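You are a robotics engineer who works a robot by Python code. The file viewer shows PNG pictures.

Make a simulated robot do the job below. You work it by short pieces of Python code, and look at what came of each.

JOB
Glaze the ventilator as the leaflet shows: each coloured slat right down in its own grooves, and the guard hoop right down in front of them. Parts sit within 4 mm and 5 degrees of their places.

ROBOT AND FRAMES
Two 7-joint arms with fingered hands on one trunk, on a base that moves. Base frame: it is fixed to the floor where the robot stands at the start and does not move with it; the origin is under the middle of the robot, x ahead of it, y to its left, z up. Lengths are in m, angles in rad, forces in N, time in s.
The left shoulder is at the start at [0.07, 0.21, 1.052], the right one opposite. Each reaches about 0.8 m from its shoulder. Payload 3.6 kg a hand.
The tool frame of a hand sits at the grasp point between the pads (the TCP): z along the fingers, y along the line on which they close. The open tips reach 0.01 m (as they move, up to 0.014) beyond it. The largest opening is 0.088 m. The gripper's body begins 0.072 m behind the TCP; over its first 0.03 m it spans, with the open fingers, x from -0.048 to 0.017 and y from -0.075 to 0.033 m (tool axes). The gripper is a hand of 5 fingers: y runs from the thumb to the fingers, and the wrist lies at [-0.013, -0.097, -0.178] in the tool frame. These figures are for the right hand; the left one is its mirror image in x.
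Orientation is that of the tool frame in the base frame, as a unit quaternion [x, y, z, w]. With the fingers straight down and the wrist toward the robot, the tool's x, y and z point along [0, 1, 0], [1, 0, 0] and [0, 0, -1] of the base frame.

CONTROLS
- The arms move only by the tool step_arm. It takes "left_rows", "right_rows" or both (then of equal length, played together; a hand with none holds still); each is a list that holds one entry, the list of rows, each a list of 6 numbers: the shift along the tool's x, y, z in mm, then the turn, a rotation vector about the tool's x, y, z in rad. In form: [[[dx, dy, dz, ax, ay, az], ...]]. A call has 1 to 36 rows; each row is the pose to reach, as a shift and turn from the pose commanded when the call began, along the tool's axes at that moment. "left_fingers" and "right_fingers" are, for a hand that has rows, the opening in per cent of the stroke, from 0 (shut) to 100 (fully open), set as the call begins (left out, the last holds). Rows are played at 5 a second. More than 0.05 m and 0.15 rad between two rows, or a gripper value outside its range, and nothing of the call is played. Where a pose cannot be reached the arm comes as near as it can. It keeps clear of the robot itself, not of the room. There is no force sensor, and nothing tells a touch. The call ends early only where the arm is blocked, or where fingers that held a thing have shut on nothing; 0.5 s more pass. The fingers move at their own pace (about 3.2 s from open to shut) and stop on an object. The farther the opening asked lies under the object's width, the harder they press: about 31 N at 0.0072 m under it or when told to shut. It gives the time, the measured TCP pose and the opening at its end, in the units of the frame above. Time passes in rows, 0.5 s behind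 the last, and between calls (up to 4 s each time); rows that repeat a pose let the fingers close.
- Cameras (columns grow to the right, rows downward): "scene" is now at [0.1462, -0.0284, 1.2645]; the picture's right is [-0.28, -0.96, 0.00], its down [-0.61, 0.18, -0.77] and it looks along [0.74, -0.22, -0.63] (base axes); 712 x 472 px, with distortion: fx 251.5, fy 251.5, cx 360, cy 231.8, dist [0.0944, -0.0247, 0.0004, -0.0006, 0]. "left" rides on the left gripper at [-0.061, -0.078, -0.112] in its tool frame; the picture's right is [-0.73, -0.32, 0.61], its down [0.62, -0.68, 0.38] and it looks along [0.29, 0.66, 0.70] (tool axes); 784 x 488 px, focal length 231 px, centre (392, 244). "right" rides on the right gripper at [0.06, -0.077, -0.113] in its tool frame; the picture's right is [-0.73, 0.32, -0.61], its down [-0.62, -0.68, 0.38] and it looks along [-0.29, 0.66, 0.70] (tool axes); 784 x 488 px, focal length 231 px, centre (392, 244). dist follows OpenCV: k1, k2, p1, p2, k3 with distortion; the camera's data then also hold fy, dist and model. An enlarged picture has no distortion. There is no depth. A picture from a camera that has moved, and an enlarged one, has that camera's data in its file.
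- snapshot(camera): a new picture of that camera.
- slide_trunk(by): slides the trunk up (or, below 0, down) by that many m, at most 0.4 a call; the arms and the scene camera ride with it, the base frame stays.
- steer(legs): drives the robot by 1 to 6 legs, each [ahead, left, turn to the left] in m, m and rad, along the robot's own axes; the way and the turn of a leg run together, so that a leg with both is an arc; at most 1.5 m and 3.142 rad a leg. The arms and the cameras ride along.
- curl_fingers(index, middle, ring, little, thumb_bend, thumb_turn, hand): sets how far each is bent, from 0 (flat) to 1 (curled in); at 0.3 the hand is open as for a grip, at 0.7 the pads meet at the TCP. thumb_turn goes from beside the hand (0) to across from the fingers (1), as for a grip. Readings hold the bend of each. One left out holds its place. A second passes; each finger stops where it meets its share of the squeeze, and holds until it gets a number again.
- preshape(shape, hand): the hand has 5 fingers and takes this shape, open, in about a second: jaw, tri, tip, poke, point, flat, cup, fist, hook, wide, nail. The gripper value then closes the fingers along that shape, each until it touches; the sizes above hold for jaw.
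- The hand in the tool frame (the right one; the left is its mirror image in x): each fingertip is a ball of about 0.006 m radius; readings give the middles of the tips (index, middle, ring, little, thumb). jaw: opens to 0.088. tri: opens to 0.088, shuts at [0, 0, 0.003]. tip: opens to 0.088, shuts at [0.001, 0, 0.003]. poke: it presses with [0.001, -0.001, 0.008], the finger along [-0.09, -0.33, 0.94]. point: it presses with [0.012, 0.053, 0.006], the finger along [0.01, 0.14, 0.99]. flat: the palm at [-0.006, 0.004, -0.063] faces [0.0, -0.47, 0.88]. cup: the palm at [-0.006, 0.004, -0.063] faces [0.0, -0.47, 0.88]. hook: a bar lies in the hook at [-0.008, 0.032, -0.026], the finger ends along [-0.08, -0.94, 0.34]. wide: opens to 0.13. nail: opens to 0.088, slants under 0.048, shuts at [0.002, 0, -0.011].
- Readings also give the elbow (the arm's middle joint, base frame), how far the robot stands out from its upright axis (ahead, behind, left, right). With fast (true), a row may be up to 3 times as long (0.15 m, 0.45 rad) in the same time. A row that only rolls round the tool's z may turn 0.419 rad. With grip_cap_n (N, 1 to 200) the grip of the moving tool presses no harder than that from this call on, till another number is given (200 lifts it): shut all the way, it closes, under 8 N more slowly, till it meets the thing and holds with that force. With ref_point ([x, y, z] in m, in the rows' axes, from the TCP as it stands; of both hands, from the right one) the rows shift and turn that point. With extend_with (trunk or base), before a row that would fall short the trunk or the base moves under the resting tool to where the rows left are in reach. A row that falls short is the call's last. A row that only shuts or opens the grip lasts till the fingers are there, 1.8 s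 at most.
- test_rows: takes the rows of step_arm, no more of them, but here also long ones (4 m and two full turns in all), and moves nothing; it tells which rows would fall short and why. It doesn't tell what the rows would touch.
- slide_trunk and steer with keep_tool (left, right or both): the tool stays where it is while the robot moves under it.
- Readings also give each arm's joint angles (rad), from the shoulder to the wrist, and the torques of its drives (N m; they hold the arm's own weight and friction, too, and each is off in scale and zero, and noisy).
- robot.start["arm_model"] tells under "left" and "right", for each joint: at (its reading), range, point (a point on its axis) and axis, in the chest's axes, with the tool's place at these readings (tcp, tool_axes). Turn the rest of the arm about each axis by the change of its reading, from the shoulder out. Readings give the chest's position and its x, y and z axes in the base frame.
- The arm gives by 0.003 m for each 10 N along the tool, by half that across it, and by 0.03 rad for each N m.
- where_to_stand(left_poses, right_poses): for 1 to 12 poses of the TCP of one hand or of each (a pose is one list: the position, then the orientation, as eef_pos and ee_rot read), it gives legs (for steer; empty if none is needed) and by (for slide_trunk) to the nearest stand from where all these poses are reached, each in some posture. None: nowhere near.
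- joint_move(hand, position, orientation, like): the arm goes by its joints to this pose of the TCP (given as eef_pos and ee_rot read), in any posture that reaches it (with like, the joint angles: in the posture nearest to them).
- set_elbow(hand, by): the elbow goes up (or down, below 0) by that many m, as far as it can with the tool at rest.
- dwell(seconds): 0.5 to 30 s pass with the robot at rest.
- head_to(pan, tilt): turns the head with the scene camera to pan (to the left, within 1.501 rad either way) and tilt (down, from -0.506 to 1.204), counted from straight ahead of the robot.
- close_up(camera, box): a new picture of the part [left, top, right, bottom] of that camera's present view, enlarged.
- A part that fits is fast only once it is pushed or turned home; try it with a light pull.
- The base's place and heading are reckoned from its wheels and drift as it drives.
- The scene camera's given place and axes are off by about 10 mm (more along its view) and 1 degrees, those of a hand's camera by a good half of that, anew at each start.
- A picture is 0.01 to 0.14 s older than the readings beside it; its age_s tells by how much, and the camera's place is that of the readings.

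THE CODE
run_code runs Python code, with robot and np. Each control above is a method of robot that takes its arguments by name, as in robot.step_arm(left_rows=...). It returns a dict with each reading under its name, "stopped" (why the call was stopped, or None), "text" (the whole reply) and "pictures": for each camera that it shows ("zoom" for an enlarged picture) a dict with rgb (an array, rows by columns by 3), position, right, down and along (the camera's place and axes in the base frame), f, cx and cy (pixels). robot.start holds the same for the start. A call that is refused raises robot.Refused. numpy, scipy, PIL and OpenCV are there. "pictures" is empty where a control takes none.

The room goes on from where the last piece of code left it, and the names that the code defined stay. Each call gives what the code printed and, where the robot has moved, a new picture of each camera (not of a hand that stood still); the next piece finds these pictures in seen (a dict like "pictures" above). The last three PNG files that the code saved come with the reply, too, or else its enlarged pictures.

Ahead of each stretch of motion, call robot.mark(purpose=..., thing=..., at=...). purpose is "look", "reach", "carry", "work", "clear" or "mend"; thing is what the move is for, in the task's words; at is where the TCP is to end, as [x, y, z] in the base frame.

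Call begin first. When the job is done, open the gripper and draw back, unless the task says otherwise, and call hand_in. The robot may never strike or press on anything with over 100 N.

Request:
begin()

```text
The code runs in /workdir/runs/start0.
time: 0.0
left_eef_pos: [0.5208, 0.0829, 1.1407]
left_ee_rot: [0.707, 0.707, -0.001, -0.001]
left_gripper_width: 0.0878
left_shape: jaw
left_bend: [0.3, 0.3, 0.3, 0.3, 0.3, 0.97]
left_fingertips: [[-0.005, 0.0495, 0.002], [0.0086, 0.0499, 0.0031], [0.023, 0.0503, -0.0002], [0.036, 0.0484, -0.016], [0.0002, -0.0498, 0.0008]]
left_joint angles: [2.395, 0.51, -1.813, 1.611, 1.721, -1.412, 1.072]
left_joint torques: [11.08, -0.74, 4.76, -2.77, -0.4, 0.27, -0.02]
left_elbow: [0.2678, 0.3334, 1.2568]
right_eef_pos: [0.4645, -0.2683, 1.0593]
right_ee_rot: [0.707, 0.707, -0.001, -0.001]
right_gripper_width: 0.0878
right_shape: jaw
right_bend: [0.3, 0.3, 0.3, 0.3, 0.3, 0.97]
right_fingertips: [[0.0048, 0.0487, 0.0026], [-0.0088, 0.0499, 0.0026], [-0.0236, 0.0499, -0.0006], [-0.0357, 0.047, -0.0162], [0.0003, -0.05, 0.0012]]
right_joint angles: [-0.138, 2.227, 0.473, 2.072, 1.81, -1.005, 0.831]
right_joint torques: [7.2, 6.1, 5.09, -3.28, -0.33, 0.36, -0.05]
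right_elbow: [0.1245, -0.4454, 1.2459]
trunk travel left (down, up): [-0.588, 0.352]
robot x, y, heading: [-0.0009, 0.0019, -0.002]
stands out: [0.586, 0.267, 0.405, 0.525]
chest position: [0.0018, -0.0003, 1.0519]
chest axes: [[1.0, 0.0, -0.0023], [0.0, 1.0, 0.0007], [0.0023, -0.0007, 1.0]]
head pan, tilt: [-0.288, 0.682]
at 0 s; pictures: scene, right, left
```

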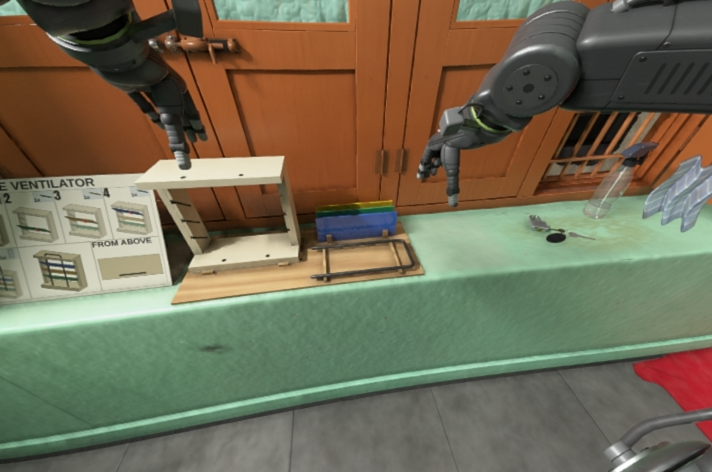

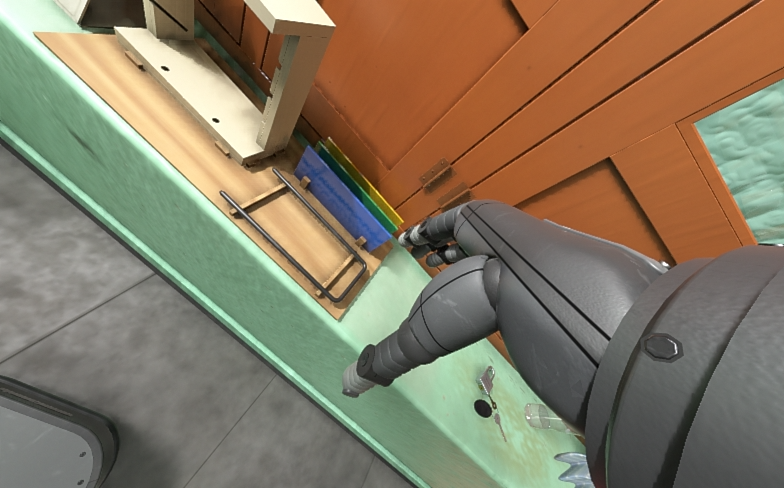

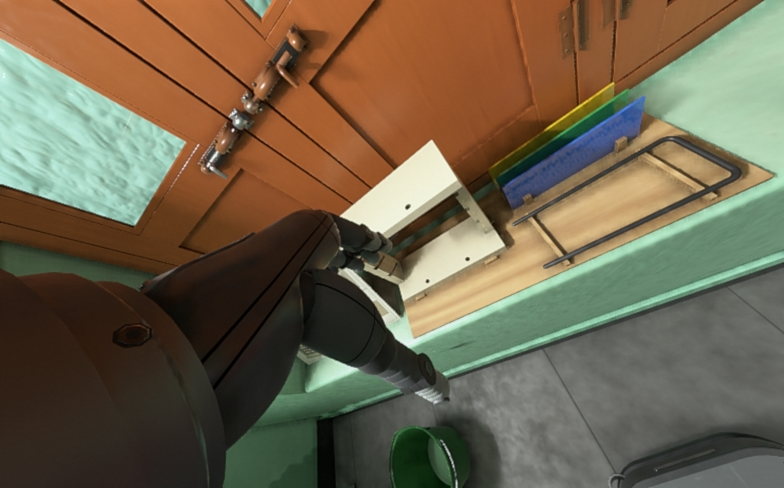

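```python
from PIL import Image
import cv2
def save(name, rgb): Image.fromarray(np.asarray(rgb).astype(np.uint8)).save(name)
r=robot.close_up(camera="scene", box=[0,165,190,310]); save("a.png", r["pictures"]["zoom"]["rgb"]); print(r["text"])
r2=robot.close_up(camera="scene", box=[125,140,325,290]); save("b.png", r2["pictures"]["zoom"]["rgb"])
r3=robot.close_up(camera="scene", box=[290,185,440,295]); save("c.png", r3["pictures"]["zoom"]["rgb"])
print({k:v for k,v in r["pictures"]["zoom"].items() if k!="rgb"}, r["pictures"]["zoom"]["rgb"].shape)
print(robot.start["arm_model"])
print(robot.start.keys())
```

```text
3.41 times; it has an f, cx and cy of its own
{'position': array([ 0.1462, -0.0284,  1.2645]), 'right': array([-0.2836, -0.9589,  0.    ]), 'down': array([-0.6069,  0.1795, -0.7742]), 'along': array([ 0.7424, -0.2196, -0.6329]), 'f': 858.1, 'cx': 1168.8, 'cy': 219.0, 'age_s': 0.09} (475, 712, 3)
{'left': {'at': [2.39459, 0.50964, -1.8127, 1.61164, 1.72037, -1.41145, 1.07146], 'range': [[-1.15192, 2.96706], [-0.40143, 2.56563], [-2.56563, 2.56563], [0.03491, 2.51327], [-2.86234, 2.86234], [-1.41372, 1.41372], [-3.00197, 3.00197]], 'point': [[0.0676, 0.1431, 0.0002], [0.0676, 0.211, 0.0002], [0.122, 0.2559, 0.0592], [0.2636, 0.3361, 0.2024], [0.3254, 0.2685, 0.2362], [0.419, 0.0969, 0.2679], [0.4523, 0.0969, 0.2241]], 'axis': [[0.0, -1.0, 0.0007], [-0.7353, 0.0005, 0.6778], [-0.5917, -0.4883, -0.6415], [0.6346, 0.2087, -0.7441], [-0.4726, 0.8666, -0.1601], [-0.6992, -0.4793, -0.5305], [-0.6046, 0.0005, 0.7965]], 'slides': [False, False, False, False, False, False, False], 'tcp': [0.5165, 0.0842, 0.0904], 'tool_axes': [[-0.0001, 1.0, -0.0007], [1.0, 0.0001, 0.0035], [0.0035, -0.0007, -1.0]]}, 'right': {'at': [-0.13806, 2.22634, 0.47229, 2.07188, 1.80921, -1.00514,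 0.83043], 'range': [[-1.15192, 2.96706], [-0.40143, 2.56563], [-2.56563, 2.56563], [0.03491, 2.51327], [-2.86234, 2.86234], [-1.41372, 1.41372], [-3.00197, 3.00197]], 'point': [[0.0676, -0.1417, 0.0004], [0.0676, -0.2096, 0.0004], [0.0752, -0.2825, 0.0561], [0.12, -0.4446, 0.1928], [0.2075, -0.4028, 0.2038], [0.3614, -0.2792, 0.1874], [0.3946, -0.2792, 0.1436]], 'axis': [[0.0, -1.0, 0.0007], [-0.9908, 0.0001, 0.1353], [0.0825, -0.7923, 0.6045], [-0.3553, 0.5434, 0.7606], [0.777, 0.624, -0.0828], [0.5888, -0.674, 0.4461], [0.6043, 0.0006, -0.7967]], 'slides': [False, False, False, False, False, False, False], 'tcp': [0.4588, -0.2665, 0.0099], 'tool_axes': [[-0.001, 1.0, 0.0], [1.0, 0.001, 0.0032], [0.0032, 0.0, -1.0]]}}
dict_keys(['stopped', 'text', 'time', 'left_eef_pos', 'left_ee_rot', 'left_gripper_width', 'left_shape', 'left_bend', 'left_fingertips', 'left_joint angles', 'left_joint torques', 'left_elbow', 'right_eef_pos', 'right_ee_rot', 'right_gripper_width', 'right_shape', 'right_bend', 'right_fingertips', 'right_joint angles', 'right_joint torques', 'right_elbow', 'trunk travel left (down, up)', 'robot x, y, heading', 'stands out', 'chest position', 'chest axes', 'head pan, tilt', 'pictures', 'arm_model'])
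at 0 s; pictures: a.png, b.png, c.png
```

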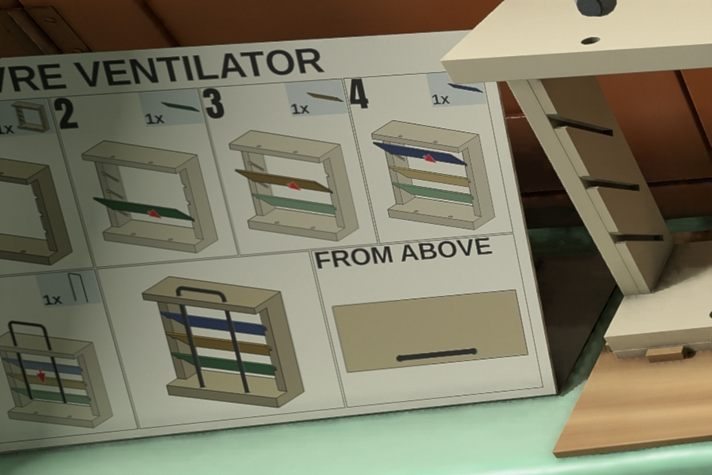

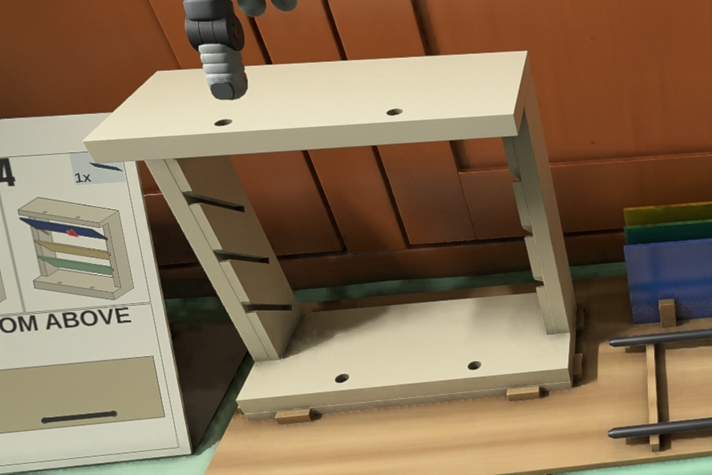

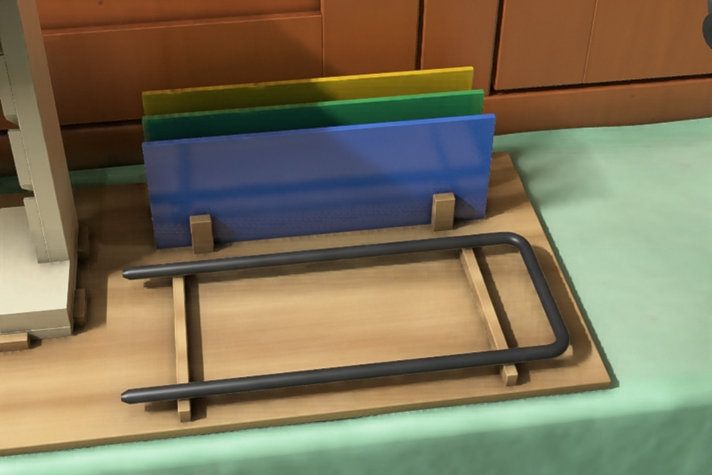

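```python
Z={}
def zoom(cam, box, name):
    r=robot.close_up(camera=cam, box=list(box)); p=r["pictures"]["zoom"]; Z[name]=p; save(name+".png", p["rgb"]); return p
zoom("scene",[0,185,90,245],"l1"); zoom("scene",[55,185,155,250],"l2"); zoom("scene",[0,240,100,306],"l3")
S0=robot.start["pictures"]
for k,p in S0.items(): print(k,{a:b for a,b in p.items() if a!="rgb"})
```

```text
scene {'position': array([ 0.1462, -0.0284,  1.2645]), 'right': array([-0.2836, -0.9589,  0.    ]), 'down': array([-0.6069,  0.1795, -0.7742]), 'along': array([ 0.7424, -0.2196, -0.6329]), 'f': 251.5, 'cx': 360.0, 'cy': 231.8, 'fy': 251.5, 'dist': array([ 0.0944, -0.0247,  0.0004, -0.0006,  0.    ]), 'model': 'radial', 'age_s': 0.09}
right {'position': array([ 0.387 , -0.2075,  1.1722]), 'right': array([ 0.3263, -0.7254,  0.6061]), 'down': array([-0.6805, -0.6253, -0.3819]), 'along': array([ 0.6561, -0.2878, -0.6977]), 'f': 231.1, 'cx': 392.0, 'cy': 244.0, 'age_s': 0.103}
left {'position': array([0.4426, 0.0228, 1.2525]), 'right': array([-0.3225, -0.726 , -0.6074]), 'down': array([-0.6822,  0.6231, -0.3825]), 'along': array([ 0.6562,  0.2909, -0.6962]), 'f': 231.1, 'cx': 392.0, 'cy': 244.0, 'age_s': 0.093}
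at 0 s; pictures: l1.png, l2.png, l3.png
```

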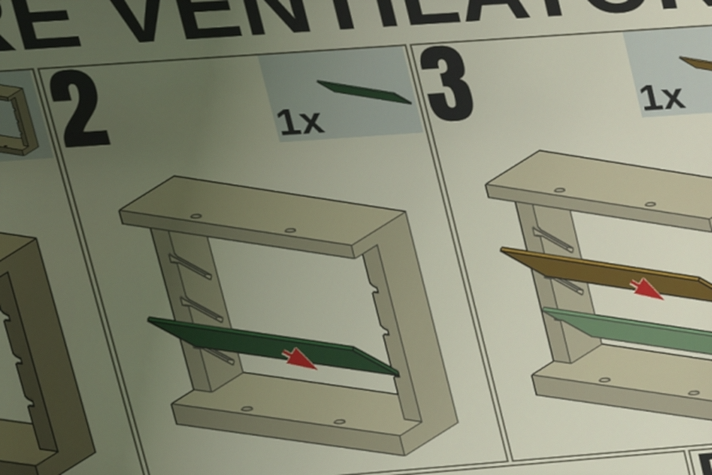

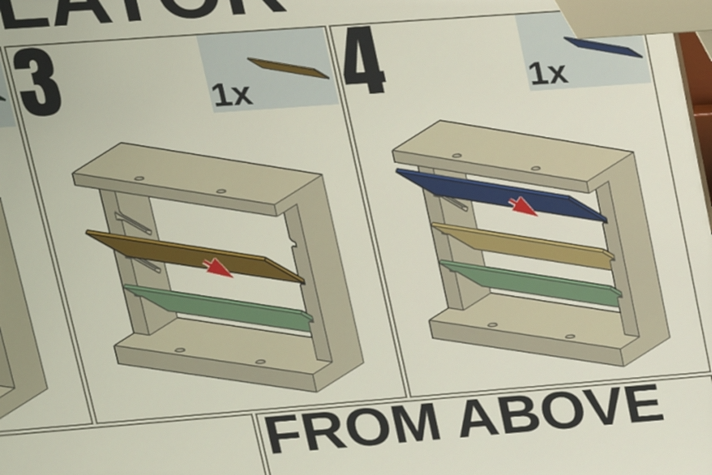

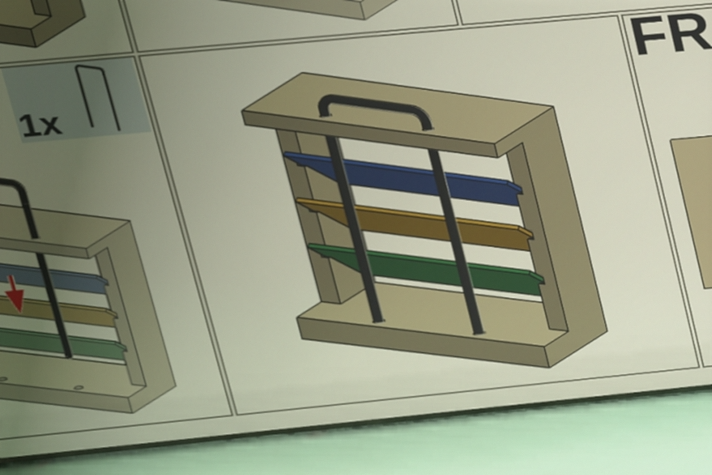

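```python
zoom("right",[200,120,420,330],"r1"); zoom("right",[100,0,350,180],"r2"); zoom("left",[470,70,780,290],"le1")
for n in ["r1","r2","le1"]: print(n,{a:b for a,b in Z[n].items() if a!="rgb"},Z[n]["rgb"].shape)
```

```text
r1 {'position': array([ 0.387 , -0.2075,  1.1722]), 'right': array([ 0.3263, -0.7254,  0.6061]), 'down': array([-0.6805, -0.6253, -0.3819]), 'along': array([ 0.6561, -0.2878, -0.6977]), 'f': 536.9, 'cx': 582.6, 'cy': 288.2, 'age_s': 0.103} (488, 784, 3)
r2 {'position': array([ 0.387 , -0.2075,  1.1722]), 'right': array([ 0.3263, -0.7254,  0.6061]), 'down': array([-0.6805, -0.6253, -0.3819]), 'along': array([ 0.6561, -0.2878, -0.6977]), 'f': 626.4, 'cx': 844.8, 'cy': 661.5, 'age_s': 0.103} (488, 784, 3)
le1 {'position': array([0.4426, 0.0228, 1.2525]), 'right': array([-0.3225, -0.726 , -0.6074]), 'down': array([-0.6822,  0.6231, -0.3825]), 'along': array([ 0.6562,  0.2909, -0.6962]), 'f': 512.5, 'cx': -85.5, 'cy': 386.0, 'age_s': 0.093} (488, 784, 3)
at 0 s; pictures: r1.png, r2.png, le1.png
```

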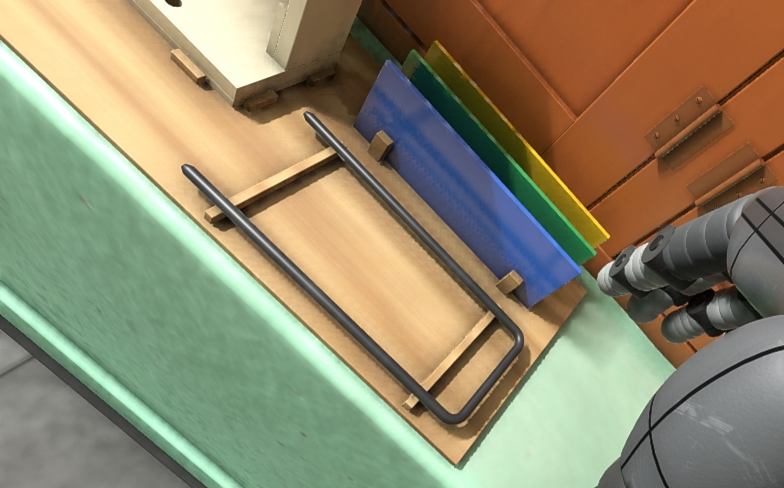

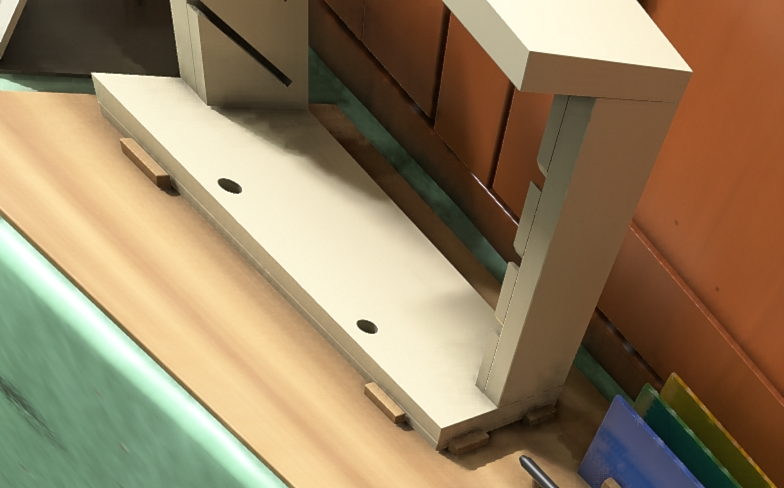

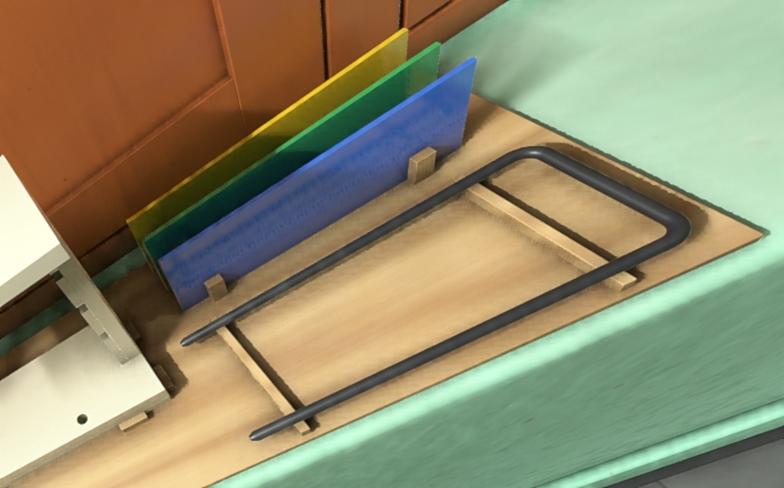

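```python
zoom("scene",[128,145,298,205],"s_top"); zoom("scene",[178,215,310,285],"s_bot"); zoom("left",[335,130,520,310],"l_fr")
```

```text
at 0 s; pictures: s_top.png, s_bot.png, l_fr.png
```

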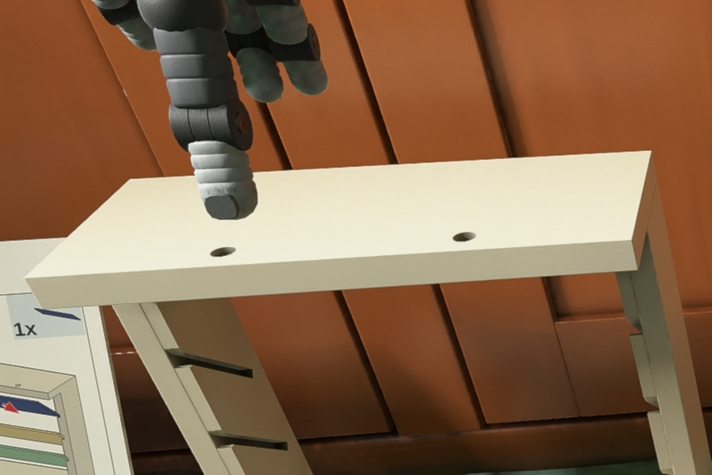

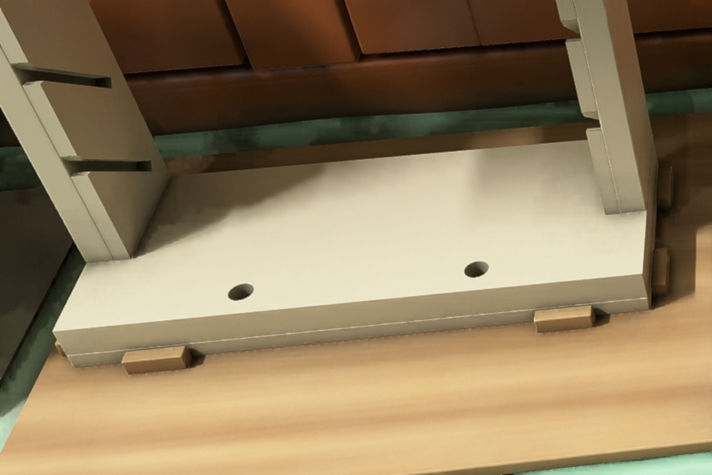

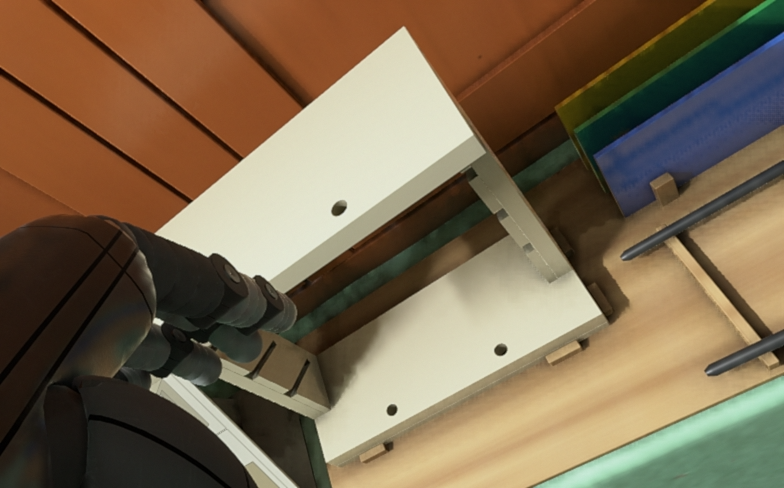

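```python
zoom("scene",[140,180,230,260],"s_gl"); zoom("scene",[255,175,320,262],"s_gr"); zoom("scene",[305,190,405,250],"s_rack")
```

```text
at 0 s; pictures: s_gl.png, s_gr.png, s_rack.png
```

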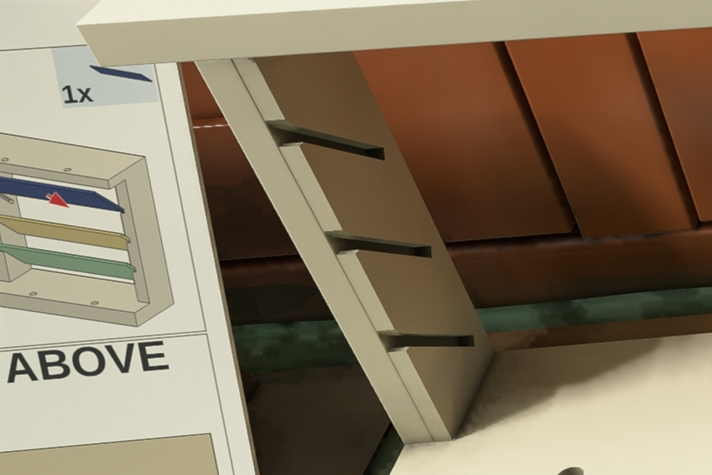

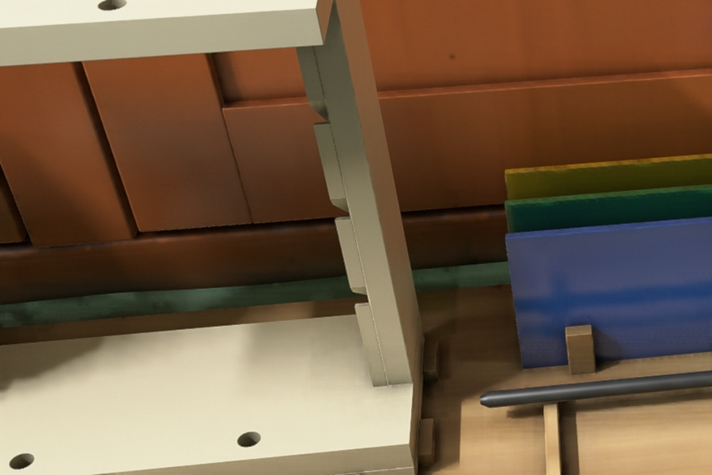

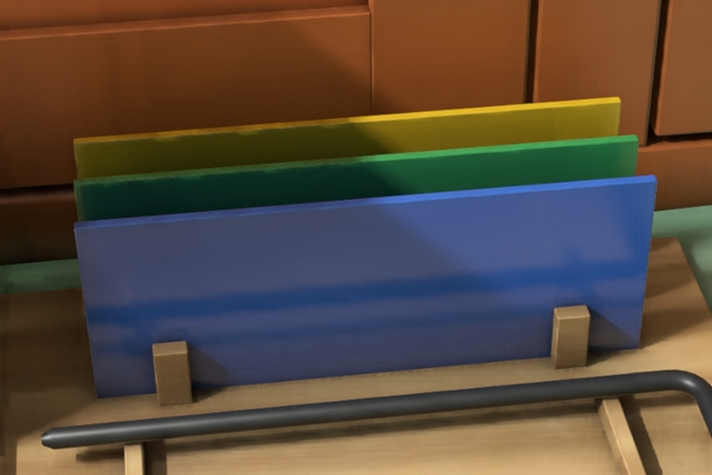

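```python
from scipy.spatial.transform import Rotation as R
from scipy.optimize import least_squares
np.set_printoptions(precision=4, suppress=True, linewidth=160)
Z["c"]=r3["pictures"]["zoom"]; Z["b"]=r2["pictures"]["zoom"]
camof={n:"scene" for n in ["c","b","s_top","s_bot","s_gl","s_gr","s_rack"]}; camof.update(r1="right",r2="right",le1="left",l_fr="left")
obs={
"TFR":{"s_top":(633,239),"r2":(529,51),"l_fr":(474,135)},
"TBR":{"s_top":(651,151),"r2":(691,72),"l_fr":(404,27)},
"TFRb":{"s_top":(637,270),"r2":(522,90),"l_fr":(486,152)},
"THR":{"s_top":(464,237),"l_fr":(339,208)},
"BHR":{"s_bot":(476.5,269),"r2":(367,326.5),"l_fr":(501,350)},
"BHL":{"s_bot":(241,292),"r2":(229.5,186),"l_fr":(392,410)},
"BFR":{"s_bot":(643,274),"r2":(443,427),"l_fr":(604,315)},
"BFL":{"s_bot":(53,331),"r2":(92,73),"l_fr":(326,461)},
"bR":{"s_rack":(655,177),"r1":(583,270),"le1":(475,59)},
"bL":{"s_rack":(75,224),"r1":(388,61),"le1":(159,261)},
"gR":{"s_rack":(637,136),"r1":(597,253),"le1":(439,43)},
"gL":{"s_rack":(74,181),"r1":(413,50),"le1":(143,239)},
"yR":{"s_rack":(620,98),"r1":(610,237),"le1":(407,29)},
"yL":{"s_rack":(74,139),"r1":(436,41),"le1":(128,220)},
"hf":{"c":(122,274),"r1":(306,114),"le1":(181,344)},
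"hn":{"c":(121,397),"r1":(183,167),"le1":(250,438)},
"board":{"c":(611,383),"r1":(455,464),"le1":(764,234)},
}
def camR(p): 
    M=np.stack([p["right"],p["down"],p["along"]],1); U,_,Vt=np.linalg.svd(M); return U@Vt
def pose(p,corr=None):
    Rm=camR(p); c=np.array(p["position"],float)
    if corr is not None:
        c=c+Rm@corr[:3]; Rm=Rm@R.from_rotvec(corr[3:6]).as_matrix()
    return c,Rm
def proj(p,X,corr=None):
    c,Rm=pose(p,corr); v=(np.asarray(X)-c)@Rm
    return np.stack([p["f"]*v[...,0]/v[...,2]+p["cx"],p["f"]*v[...,1]/v[...,2]+p["cy"]],-1)
def ray(p,uv,corr=None):
    c,Rm=pose(p,corr); d=Rm@np.array([(uv[0]-p["cx"])/p["f"],(uv[1]-p["cy"])/p["f"],1]); return c,d/np.linalg.norm(d)
def tri(rays):
    A=np.zeros((3,3));b=np.zeros(3)
    for c,d in rays: M=np.eye(3)-np.outer(d,d);A+=M;b+=M@c
    X=np.linalg.solve(A,b); return X,[np.linalg.norm(np.cross(X-c,d)) for c,d in rays]
X0={}
for k,o in obs.items():
    X,e=tri([ray(Z[n],uv) for n,uv in o.items()]); X0[k]=X; print(k,X,np.array(e))
keys=list(obs); cams=["scene","right","left"]
def res(x):
    C={c:x[6*i:6*i+6] for i,c in enumerate(cams)}; out=[]
    for i,k in enumerate(keys):
        for n,uv in obs[k].items(): out+=list((proj(Z[n],x[18+3*i:21+3*i],C[camof[n]])-uv)/1.0)
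    for c in cams:
        s=1 if c=="scene" else 0.55
        out+=list(C[c][:3]/(np.array([.006,.006,.01])*s))+list(C[c][3:]/(0.011*s))
    return np.array(out)
sol=least_squares(res,np.concatenate([np.zeros(18)]+[X0[k] for k in keys]))
CC={c:sol.x[6*i:6*i+6] for i,c in enumerate(cams)}; print(CC); print(np.sqrt(np.mean(sol.fun[:-18]**2)))
P={k:sol.x[18+3*i:21+3*i] for i,k in enumerate(keys)}
for k in keys: print(k,P[k])
```

```text
TFR [ 0.7108 -0.0085  0.9906] [0.0044 0.0062 0.0066]
TBR [ 0.8358 -0.0256  0.9873] [0.0051 0.0065 0.006 ]
TFRb [ 0.7121 -0.008   0.9727] [0.0051 0.0069 0.0069]
THR [0.7177 0.0751 1.0023] [0.0004 0.0004]
BHR [0.7395 0.0759 0.7286] [0.0058 0.0073 0.0078]
BHL [0.7583 0.1952 0.7276] [0.0046 0.0074 0.0082]
BFR [ 0.7082 -0.0094  0.7316] [0.0067 0.0086 0.0084]
BFL [0.7568 0.2842 0.7272] [0.0039 0.0074 0.0081]
bR [ 0.7426 -0.3378  0.8088] [0.0103 0.0108 0.0054]
bL [ 0.7913 -0.083   0.7981] [0.0078 0.0071 0.0067]
gR [ 0.777  -0.344   0.8073] [0.0107 0.0107 0.005 ]
gL [ 0.8257 -0.0884  0.7982] [0.0081 0.0071 0.0064]
yR [ 0.8106 -0.3497  0.8064] [0.011  0.0108 0.0049]
yL [ 0.8603 -0.094   0.7979] [0.0084 0.0074 0.0066]
hf [ 0.7482 -0.0523  0.716 ] [0.0082 0.0075 0.0069]
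hn [ 0.625  -0.0343  0.7224] [0.0076 0.0069 0.0061]
board [ 0.5557 -0.3503  0.7136] [0.0088 0.0086 0.0033]
{'scene': array([ 0.0046,  0.0049, -0.0101,  0.0066,  0.0093,  0.0013]), 'right': array([-0.0044, -0.001 , -0.0028,  0.003 , -0.0042, -0.0058]), 'left': array([-0.    , -0.0052, -0.0002,  0.0024,  0.0016,  0.0022])}
0.6454446322235265
TFR [ 0.6998 -0.0119  0.9981]
TBR [ 0.8167 -0.0291  0.9975]
TFRb [ 0.7014 -0.0114  0.9804]
THR [0.7291 0.0715 0.9975]
BHR [0.7294 0.0703 0.7398]
BHL [0.7474 0.1869 0.7392]
BFR [ 0.7003 -0.013   0.7405]
BFL [0.7459 0.2744 0.7385]
bR [ 0.7389 -0.3397  0.8117]
bL [ 0.7783 -0.0852  0.8104]
gR [ 0.7722 -0.3452  0.8115]
gL [ 0.8114 -0.0902  0.8106]
yR [ 0.8047 -0.3502  0.8117]
yL [ 0.844  -0.0956  0.8114]
hf [ 0.7383 -0.0552  0.7272]
hn [ 0.6193 -0.0372  0.7296]
board [ 0.5547 -0.3557  0.7108]
at 0 s; pictures: none, as the robot has not moved
```

```python
zoom("right",[120,0,220,62],"r_gl"); zoom("right",[225,20,345,170],"r_gr"); zoom("left",[440,170,540,260],"l_gr")
```

```text
at 0 s; pictures: r_gl.png, r_gr.png, l_gr.png
```

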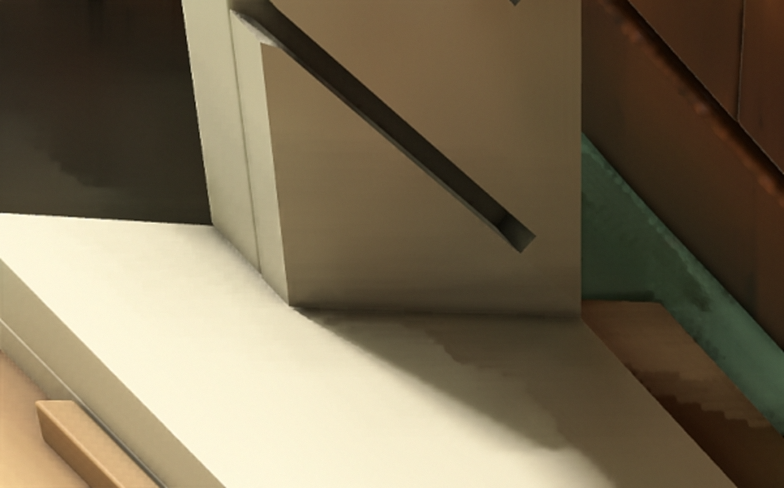

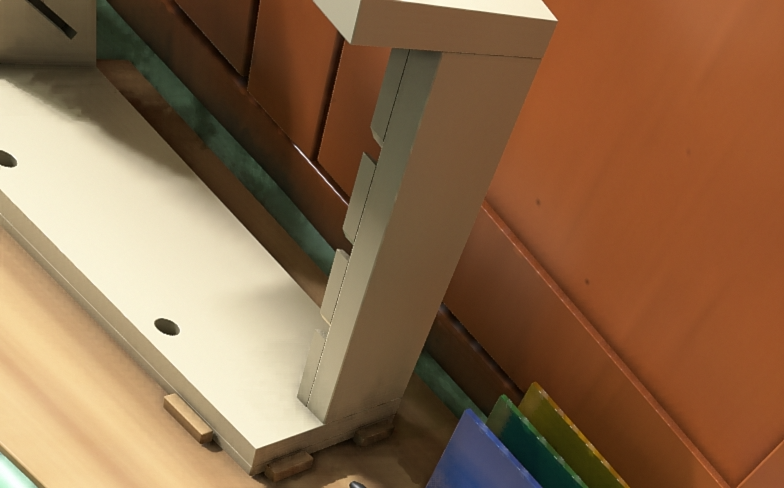

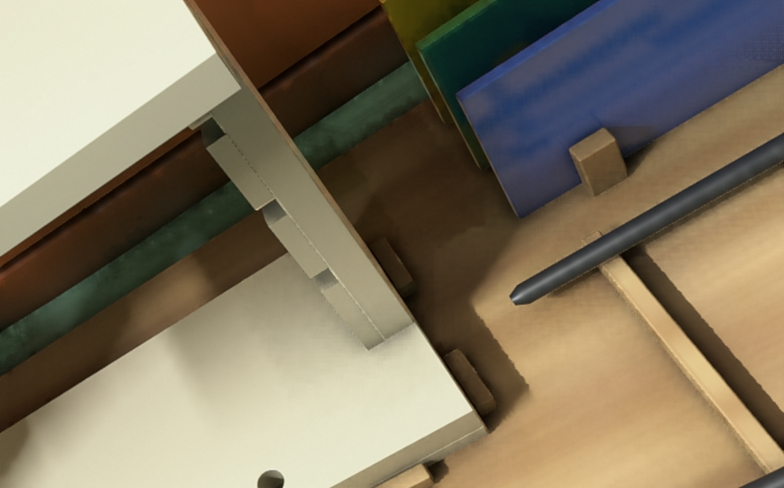

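```python
zoom("scene",[395,95,535,215],"s_rh"); zoom("right",[330,180,560,410],"r_self"); zoom("scene",[100,60,240,180],"s_lh")
```

```text
at 0 s; pictures: s_rh.png, r_self.png, s_lh.png
```

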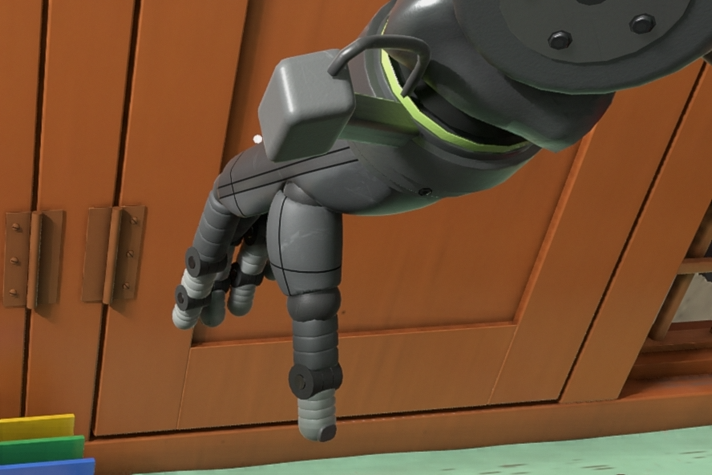

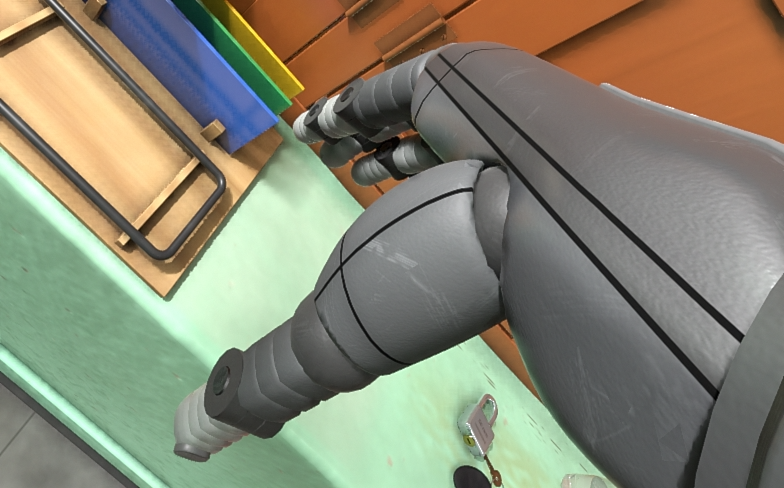

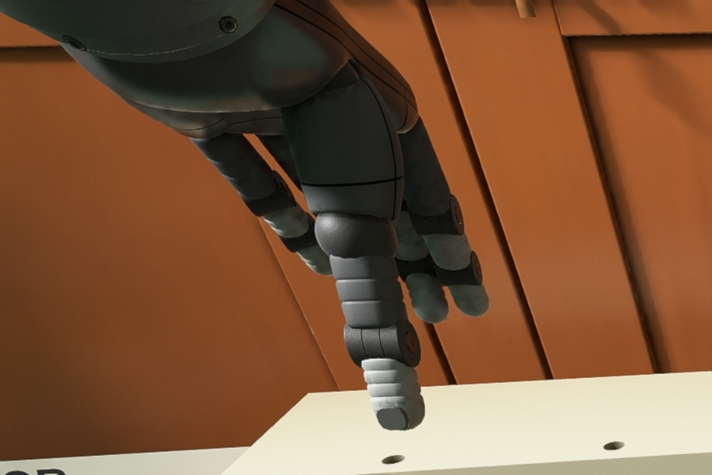

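```python
camof.update(r_gl="right",r_gr="right",l_gr="left",s_rh="scene",s_lh="scene",r_self="right")
obs.update({
"TFL":{"s_top":(25,277),"s_gl":(76,24)},"TFLb":{"s_top":(44,307),"s_gl":(101,66)},"TBL":{"s_top":(130,179)},"THL":{"s_top":(222.5,252)},
"LPi":{"s_gl":(452,439),"s_bot":(131,258),"r_gl":(290,306),"l_fr":(330,409)},
"LPg":{"s_gl":(434,441),"r_gl":(260,273)},"LPo":{"s_gl":(405,444),"r_gl":(212,225)},
"LPb":{"s_gl":(495,351),"r_gl":(581,316)},
"RPi":{"s_gr":(372,386),"r_gr":(297,398),"l_gr":(367,350)},"RPg":{"s_gr":(387,385),"r_gr":(308,408),"l_gr":(385,340)},"RPo":{"s_gr":(412,383),"r_gr":(325,423),"l_gr":(414,322)},
"bLb":{"s_rack":(97,397),"l_gr":(519,217),"r1":(354,126)},"bRb":{"s_rack":(640,348),"r1":(530,308),"le1":(461,146)},
})
par0=dict(x0=.723,y0=.13,yaw=-.155,W=.145,D=.118,zt=.998,tt=.018,zb=.739,hu=.016,hv=.06,pu=.04,vi=.12,vg=.13,
 su=.11,sv=-.335,sL=.129,sp=.034,sz=.811,sz0=.72,syaw=0.)
def F2B(q,p):
    p=np.asarray(p,float); c,s=np.cos(q["yaw"]),np.sin(q["yaw"])
    return np.stack([q["x0"]+c*p[...,0]-s*p[...,1],q["y0"]+s*p[...,0]+c*p[...,1],p[...,2]],-1)
def B2F(q,X):
    X=np.asarray(X,float); c,s=np.cos(q["yaw"]),np.sin(q["yaw"]); dx=X[...,0]-q["x0"];dy=X[...,1]-q["y0"]
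    return np.stack([c*dx+s*dy,-s*dx+c*dy,X[...,2]],-1)
def model(q):
    g=lambda k:q[k]
    M={"TFR":(0,-g("W"),g("zt")),"TBR":(g("D"),-g("W"),g("zt")),"TFRb":(0,-g("W"),g("zt")-g("tt")),"THR":(g("hu"),-g("hv"),g("zt")),"THL":(g("hu"),g("hv"),g("zt")),
    "TFL":(0,g("W"),g("zt")),"TBL":(g("D"),g("W"),g("zt")),"TFLb":(0,g("W"),g("zt")-g("tt")),
    "BHR":(g("hu"),-g("hv"),g("zb")),"BHL":(g("hu"),g("hv"),g("zb")),"BFR":(0,-g("W"),g("zb")),"BFL":(0,g("W"),g("zb")),
    "LPi":(g("pu"),g("vi"),g("zb")),"LPg":(g("pu"),g("vg"),g("zb")),"LPo":(g("pu"),g("W"),g("zb")),"LPb":(g("D"),g("vi"),g("zb")),
    "RPi":(g("pu"),-g("vi"),g("zb")),"RPg":(g("pu"),-g("vg"),g("zb")),"RPo":(g("pu"),-g("W"),g("zb"))}
    sy=g("syaw")
    for i,c in enumerate("bgy"):
        for nm,sg in (("L",1),("R",-1)):
            du,dv=i*g("sp"),sg*g("sL")
            M[c+nm]=(g("su")+du-sy*dv,g("sv")+dv+sy*du,g("sz"))
    for nm,sg in (("L",1),("R",-1)): M["b"+nm+"b"]=(g("su")-0.0025-sy*sg*g("sL"),g("sv")+sg*g("sL"),g("sz0"))
    return {k:np.array(v) for k,v in M.items()}
pk=list(par0); free=["hf","hn","board"]
def res2(x):
    C={c:x[6*i:6*i+6] for i,c in enumerate(cams)}; q=dict(zip(pk,x[18:18+len(pk)])); M=model(q); out=[]
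    fr=x[18+len(pk):].reshape(-1,3)
    for k,o in obs.items():
        X=F2B(q,M[k]) if k in M else fr[free.index(k)]
        w=1.6 if k[0] in "bgyh" else 0.8
        for n,uv in o.items(): out+=list((proj(Z[n],X,C[camof[n]])-uv)/w)
    for c in cams:
        s=1 if c=="scene" else 0.55
        out+=list(C[c][:3]/(np.array([.006,.006,.01])*s))+list(C[c][3:]/(0.011*s))
    return np.array(out)
sol=least_squares(res2,np.concatenate([sol.x[:18],[par0[k] for k in pk]]+[P[k] for k in free]),x_scale=0.01)
CC={c:sol.x[6*i:6*i+6] for i,c in enumerate(cams)}; Q=dict(zip(pk,sol.x[18:18+len(pk)]))
cov=np.linalg.inv(sol.jac.T@sol.jac); sd=np.sqrt(np.diag(cov))
print(CC, np.sqrt(np.mean(sol.fun**2)), np.abs(sol.fun).max())
for i,k in enumerate(pk): print(k, round(Q[k],4), round(sd[18+i],4))
for k,X in zip(free,sol.x[18+len(pk):].reshape(-1,3)): print(k,X,B2F(Q,X))
def hit(n,uv,axis,val,q=None):
    q=q or Q
    c,d=ray(Z[n],uv,CC[camof[n]]); a=B2F(q,c); b=B2F(q,c+d)-a; t=(val-a[axis])/b[axis]; return a+t*b
print("grooves r_gl")
for uv in [(261,42),(277,46),(521,253),(537,236),(272,3),(514,5)]: print(uv,hit("r_gl",uv,1,Q["vi"]))
print("s_gl")
for uv in [(285,120),(299,126),(383,147),(385,160),(302,142),(299,147),(345,231),(356,236),(430,245),(432,257),(357,250),(355,254),(396,331),(405,334),(473,336),(474,347),(409,347),(405,351)]: print(uv,hit("s_gl",uv,1,Q["vi"]))
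```

```text
{'scene': array([ 0.006 ,  0.0067, -0.0098,  0.0084,  0.0061,  0.0038]), 'right': array([-0.0048, -0.0015, -0.0033,  0.0023, -0.0085, -0.0037]), 'left': array([-0.0001, -0.0058, -0.0006, -0.0004,  0.0021,  0.0047])} 0.7849432811044308 3.3788027711257484
x0 0.7205 0.007
y0 0.1314 0.0046
yaw -0.1527 0.004
W 0.1442 0.0025
D 0.1171 0.0021
zt 0.9988 0.0052
tt 0.0169 0.0004
zb 0.7429 0.0093
hu 0.0149 0.0004
hv 0.0586 0.001
pu 0.0489 0.0009
vi 0.122 0.0021
vg 0.1308 0.0023
su 0.0868 0.0019
sv -0.3328 0.0058
sL 0.1284 0.0023
sp 0.0334 0.0007
sz 0.8128 0.0082
sz0 0.7166 0.0098
syaw -0.0003 0.0025
hf [ 0.7344 -0.0538  0.7309] [ 0.0419 -0.1809  0.7309]
hn [ 0.6164 -0.0359  0.733 ] [-0.0774 -0.1812  0.733 ]
board [ 0.5522 -0.3522  0.7137] [-0.0928 -0.5035  0.7137]
grooves r_gl
(261, 42) [0.0489 0.122  0.8009]
(277, 46) [0.052  0.122  0.8005]
(521, 253) [0.1024 0.122  0.7585]
(537, 236) [0.1064 0.122  0.763 ]
(272, 3) [0.0519 0.122  0.809 ]
(514, 5) [0.102  0.122  0.8154]
s_gl
(285, 120) [0.0479 0.122  0.9271]
(299, 126) [0.0547 0.122  0.92  ]
(383, 147) [0.1052 0.122  0.8773]
(385, 160) [0.102  0.122  0.8722]
(302, 142) [0.0514 0.122  0.9141]
(299, 147) [0.0479 0.122  0.9139]
(345, 231) [0.0494 0.122  0.8691]
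(356, 236) [0.0549 0.122  0.8624]
(430, 245) [0.1052 0.122  0.8206]
(432, 257) [0.1022 0.122  0.8155]
(357, 250) [0.0508 0.122  0.8577]
(355, 254) [0.0481 0.122  0.8574]
(396, 331) [0.0487 0.122  0.8124]
(405, 334) [0.0539 0.122  0.8064]
(473, 336) [0.1046 0.122  0.7632]
(474, 347) [0.1011 0.122  0.7588]
(409, 347) [0.052 0.122 0.8  ]
(405, 351) [0.0478 0.122  0.8011]
at 0 s; pictures: none, as the robot has not moved
```

```python
AM=robot.start["arm_model"]
def fk(side,qj,full=False):
    m=AM[side]; Rm=np.eye(3); t=np.zeros(3); pts=[]
    for i in range(7):
        a=np.array(m["axis"][i]); a/=np.linalg.norm(a); p=np.array(m["point"][i]); pts.append(Rm@p+t)
        Ri=R.from_rotvec(a*(qj[i]-m["at"][i])).as_matrix()
        t=Rm@(p-Ri@p)+t; Rm=Rm@Ri
    T=R.from_matrix(np.array(m["tool_axes"]).T).as_matrix()
    out=(Rm@np.array(m["tcp"])+t, Rm@T)
    return out+(np.array(pts),) if full else out
def ik(side,p,Rt,q0,wreg=0.02):
    rg=np.array(AM[side]["range"]); q0=np.clip(q0,rg[:,0]+1e-3,rg[:,1]-1e-3)
    def f(qj):
        a,b=fk(side,qj); mg=np.minimum(qj-rg[:,0],rg[:,1]-qj)
        return np.concatenate([(a-p)*30,R.from_matrix(b@Rt.T).as_rotvec()*6,wreg*(qj-q0),0.2*np.maximum(0,0.3-mg)])
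    s=least_squares(f,q0,bounds=(rg[:,0],rg[:,1])); a,b,pts=fk(side,s.x,True)
    return s.x,np.linalg.norm(a-p),np.linalg.norm(R.from_matrix(b@Rt.T).as_rotvec()),np.minimum(s.x-rg[:,0],rg[:,1]-s.x).min(),pts[3]
for c in cams: Z["S0"+c]=S0[c]; camof["S0"+c]=c
zh=0.732
print("hoop crossbar", hit("c",(545,295),2,zh),hit("r1",(490,381),2,zh),hit("le1",(615,187),2,zh))
print("rod edges", hit("le1",(615,178),2,zh),hit("le1",(607,193),2,zh))
print("rails", hit("c",(181,340),2,0.726),hit("c",(487,305),2,0.726))
print("hole edges", hit("s_gr",(237,441),2,Q["zb"]),hit("s_gr",(261,438),2,Q["zb"]),hit("s_top",(452,238),2,Q["zt"]),hit("s_top",(476,236),2,Q["zt"]))
print("ledge front", hit("S0right",(200,215),2,0.705),hit("S0left",(600,270),2,0.705))
print("ledge back", hit("c",(600,128),2,0.707))
print("wall foot", hit("S0right",(155,272),2,0.0),hit("S0left",(543,347),2,0.0))
for h in (0.2,0.3,0.4): print("base",h,F2B(Q,hit("S0right",(100,412),2,h)),F2B(Q,hit("S0right",(0,377),2,h)),F2B(Q,hit("S0left",(700,435),2,h)),F2B(Q,hit("S0left",(630,465),2,h)))
print("robot in F",B2F(Q,[0,0,0]))
print("leaflet", hit("b",(192,450),2,0.707))
zoom("left",[590,70,660,125],"l_th"); zoom("right",[355,200,415,260],"r_th"); zoom("scene",[300,232,420,292],"s_hoop")
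```

```text
hoop crossbar [-0.0231 -0.4765  0.732 ] [-0.0218 -0.4755  0.732 ] [-0.0227 -0.4785  0.732 ]
rod edges [-0.0165 -0.4835  0.732 ] [-0.024  -0.4728  0.732 ]
rails [-0.0251 -0.2201  0.726 ] [-0.0212 -0.4355  0.726 ]
hole edges [ 0.0143 -0.0526  0.7429] [ 0.0149 -0.0651  0.7429] [ 0.0149 -0.0523  0.9988] [ 0.0155 -0.0641  0.9988]
ledge front [-0.1214 -0.1917  0.705 ] [-0.115  -0.2572  0.705 ]
ledge back [ 0.2037 -0.5985  0.707 ]
wall foot [-0.1372 -0.0218  0.    ] [-0.133  -0.0376  0.    ]
base 0.2 [ 0.2387 -0.1018  0.2   ] [0.2328 0.0926 0.2   ] [ 0.2472 -0.0719  0.2   ] [0.238  0.1088 0.2   ]
base 0.3 [ 0.2536 -0.1121  0.3   ] [0.2484 0.0622 0.3   ] [ 0.2661 -0.0633  0.3   ] [0.2577 0.1003 0.3   ]
base 0.4 [ 0.2686 -0.1224  0.4   ] [0.264  0.0319 0.4   ] [ 0.2849 -0.0547  0.4   ] [0.2775 0.0918 0.4   ]
robot in F [-0.6921 -0.2394  0.    ]
leaflet [-0.0212  0.1875  0.707 ]
at 0 s; pictures: l_th.png, r_th.png, s_hoop.png
```

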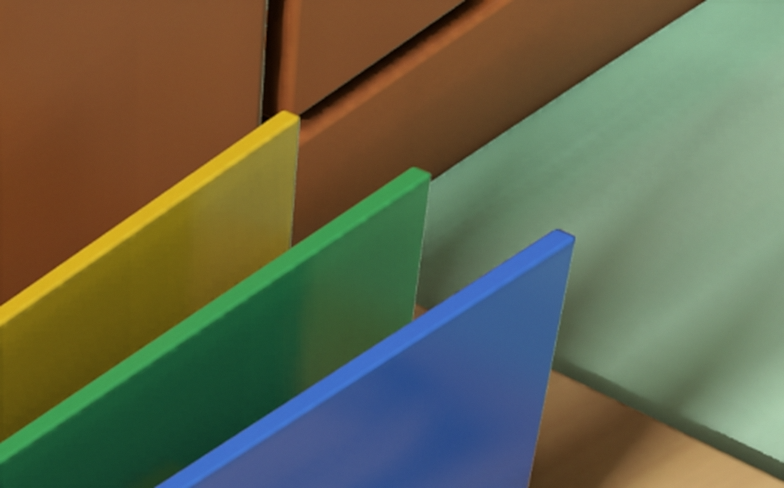

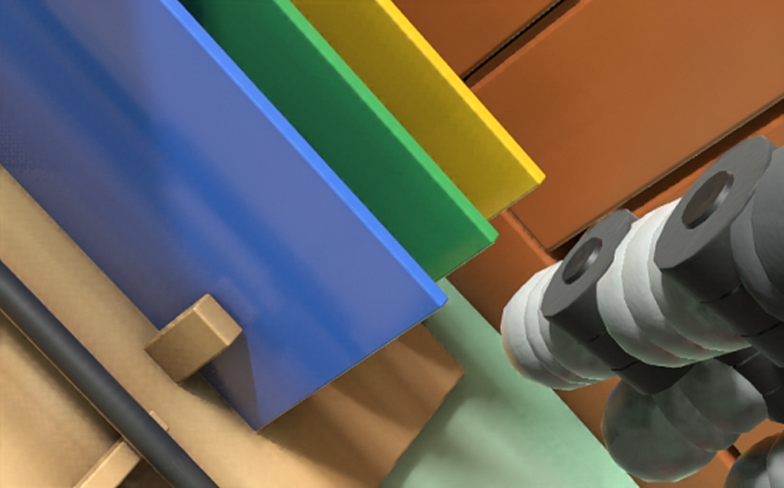

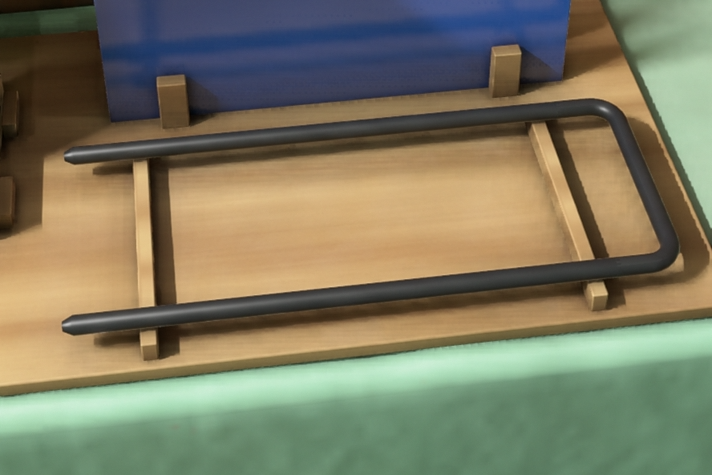

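```python
print("thick",hit("l_th",(557,230),2,Q["sz"]),hit("l_th",(575,238),2,Q["sz"]),hit("l_th",(414,167),2,Q["sz"]),hit("l_th",(431,175),2,Q["sz"]),hit("l_th",(283,110),2,Q["sz"]),hit("l_th",(300,117),2,Q["sz"]))
def Rz(a): return R.from_rotvec([0,0,a]).as_matrix()
def Rpitch(deg):  # tool z forward and deg below level, tool x = +v
    a=np.radians(deg); return np.array([[0,1,0],[np.sin(a),0,np.cos(a)],[np.cos(a),0,-np.sin(a)]]).T
def Rhoop(phi): # legs along +v, phi from tool z toward -y
    a=np.radians(phi); z=np.array([0,np.cos(a),-np.sin(a)]); x=np.array([1.,0,0]); return np.stack([x,np.cross(z,x),z],1)
seq=[("over",(0.12,-0.333,0.87),Rpitch(90)),("green",(0.12,-0.333,0.80),Rpitch(90)),("yel",(0.154,-0.333,0.80),Rpitch(90)),("lift",(0.12,-0.333,0.93),Rpitch(90)),
("mid",(-0.08,-0.2,0.93),Rpitch(60)),("pre g",(-0.04,0,0.88),Rpitch(40)),("in g",(0.04,0,0.815),Rpitch(40)),("pre b",(-0.04,0,0.995),Rpitch(40)),("in b",(0.035,0,0.93),Rpitch(10)),
("mid2",(-0.05,-0.3,0.9),Rz(-0.8)@Rpitch(90)),("hoop",(-0.02,-0.477,0.732),Rhoop(65)),("hoopup",(-0.02,-0.25,1.0),Rhoop(65+70)),
("hmid",(-0.1,-0.2,1.2),Rz(-0.8)@Rpitch(25)),("htop",(0.015,0,1.31),Rpitch(25)),("hdown",(0.015,0,1.03),Rpitch(25))]
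for ur,vr in [(-0.53,-0.08),(-0.53,-0.16),(-0.53,-0.24),(-0.57,-0.12)]:
    print(ur,vr); qj=np.array(AM["right"]["at"])
    for n,p,Rt in seq:
        qj,e1,e2,mg,el=ik("right",np.array(p)-[ur,vr,1.052],Rt,qj)
        print("  ",n,qj.round(2),round(e1,4),round(e2,3),"mg",round(mg,2),"elbow",(el+[ur,vr,1.052]).round(2))
```

```text
Traceback (most recent call last):
  File "code11", line 2, in <module>
    print("thick",hit("l_th",(557,230),2,Q["sz"]),hit("l_th",(575,238),2,Q["sz"]),hit("l_th",(414,167),2,Q["sz"]),hit("l_th",(431,175),2,Q["sz"]),hit("l_th",(283,110),2,Q["sz"]),hit("l_th",(300,117),2,Q["sz"]))
                  ~~~^^^^^^^^^^^^^^^^^^^^^^^^^^^^
  File "code9", line 53, in hit
    c,d=ray(Z[n],uv,CC[camof[n]]); a=B2F(q,c); b=B2F(q,c+d)-a; t=(val-a[axis])/b[axis]; return a+t*b
                       ~~~~~^^^
KeyError: 'l_th'
at 0 s; pictures: none, as the robot has not moved
```

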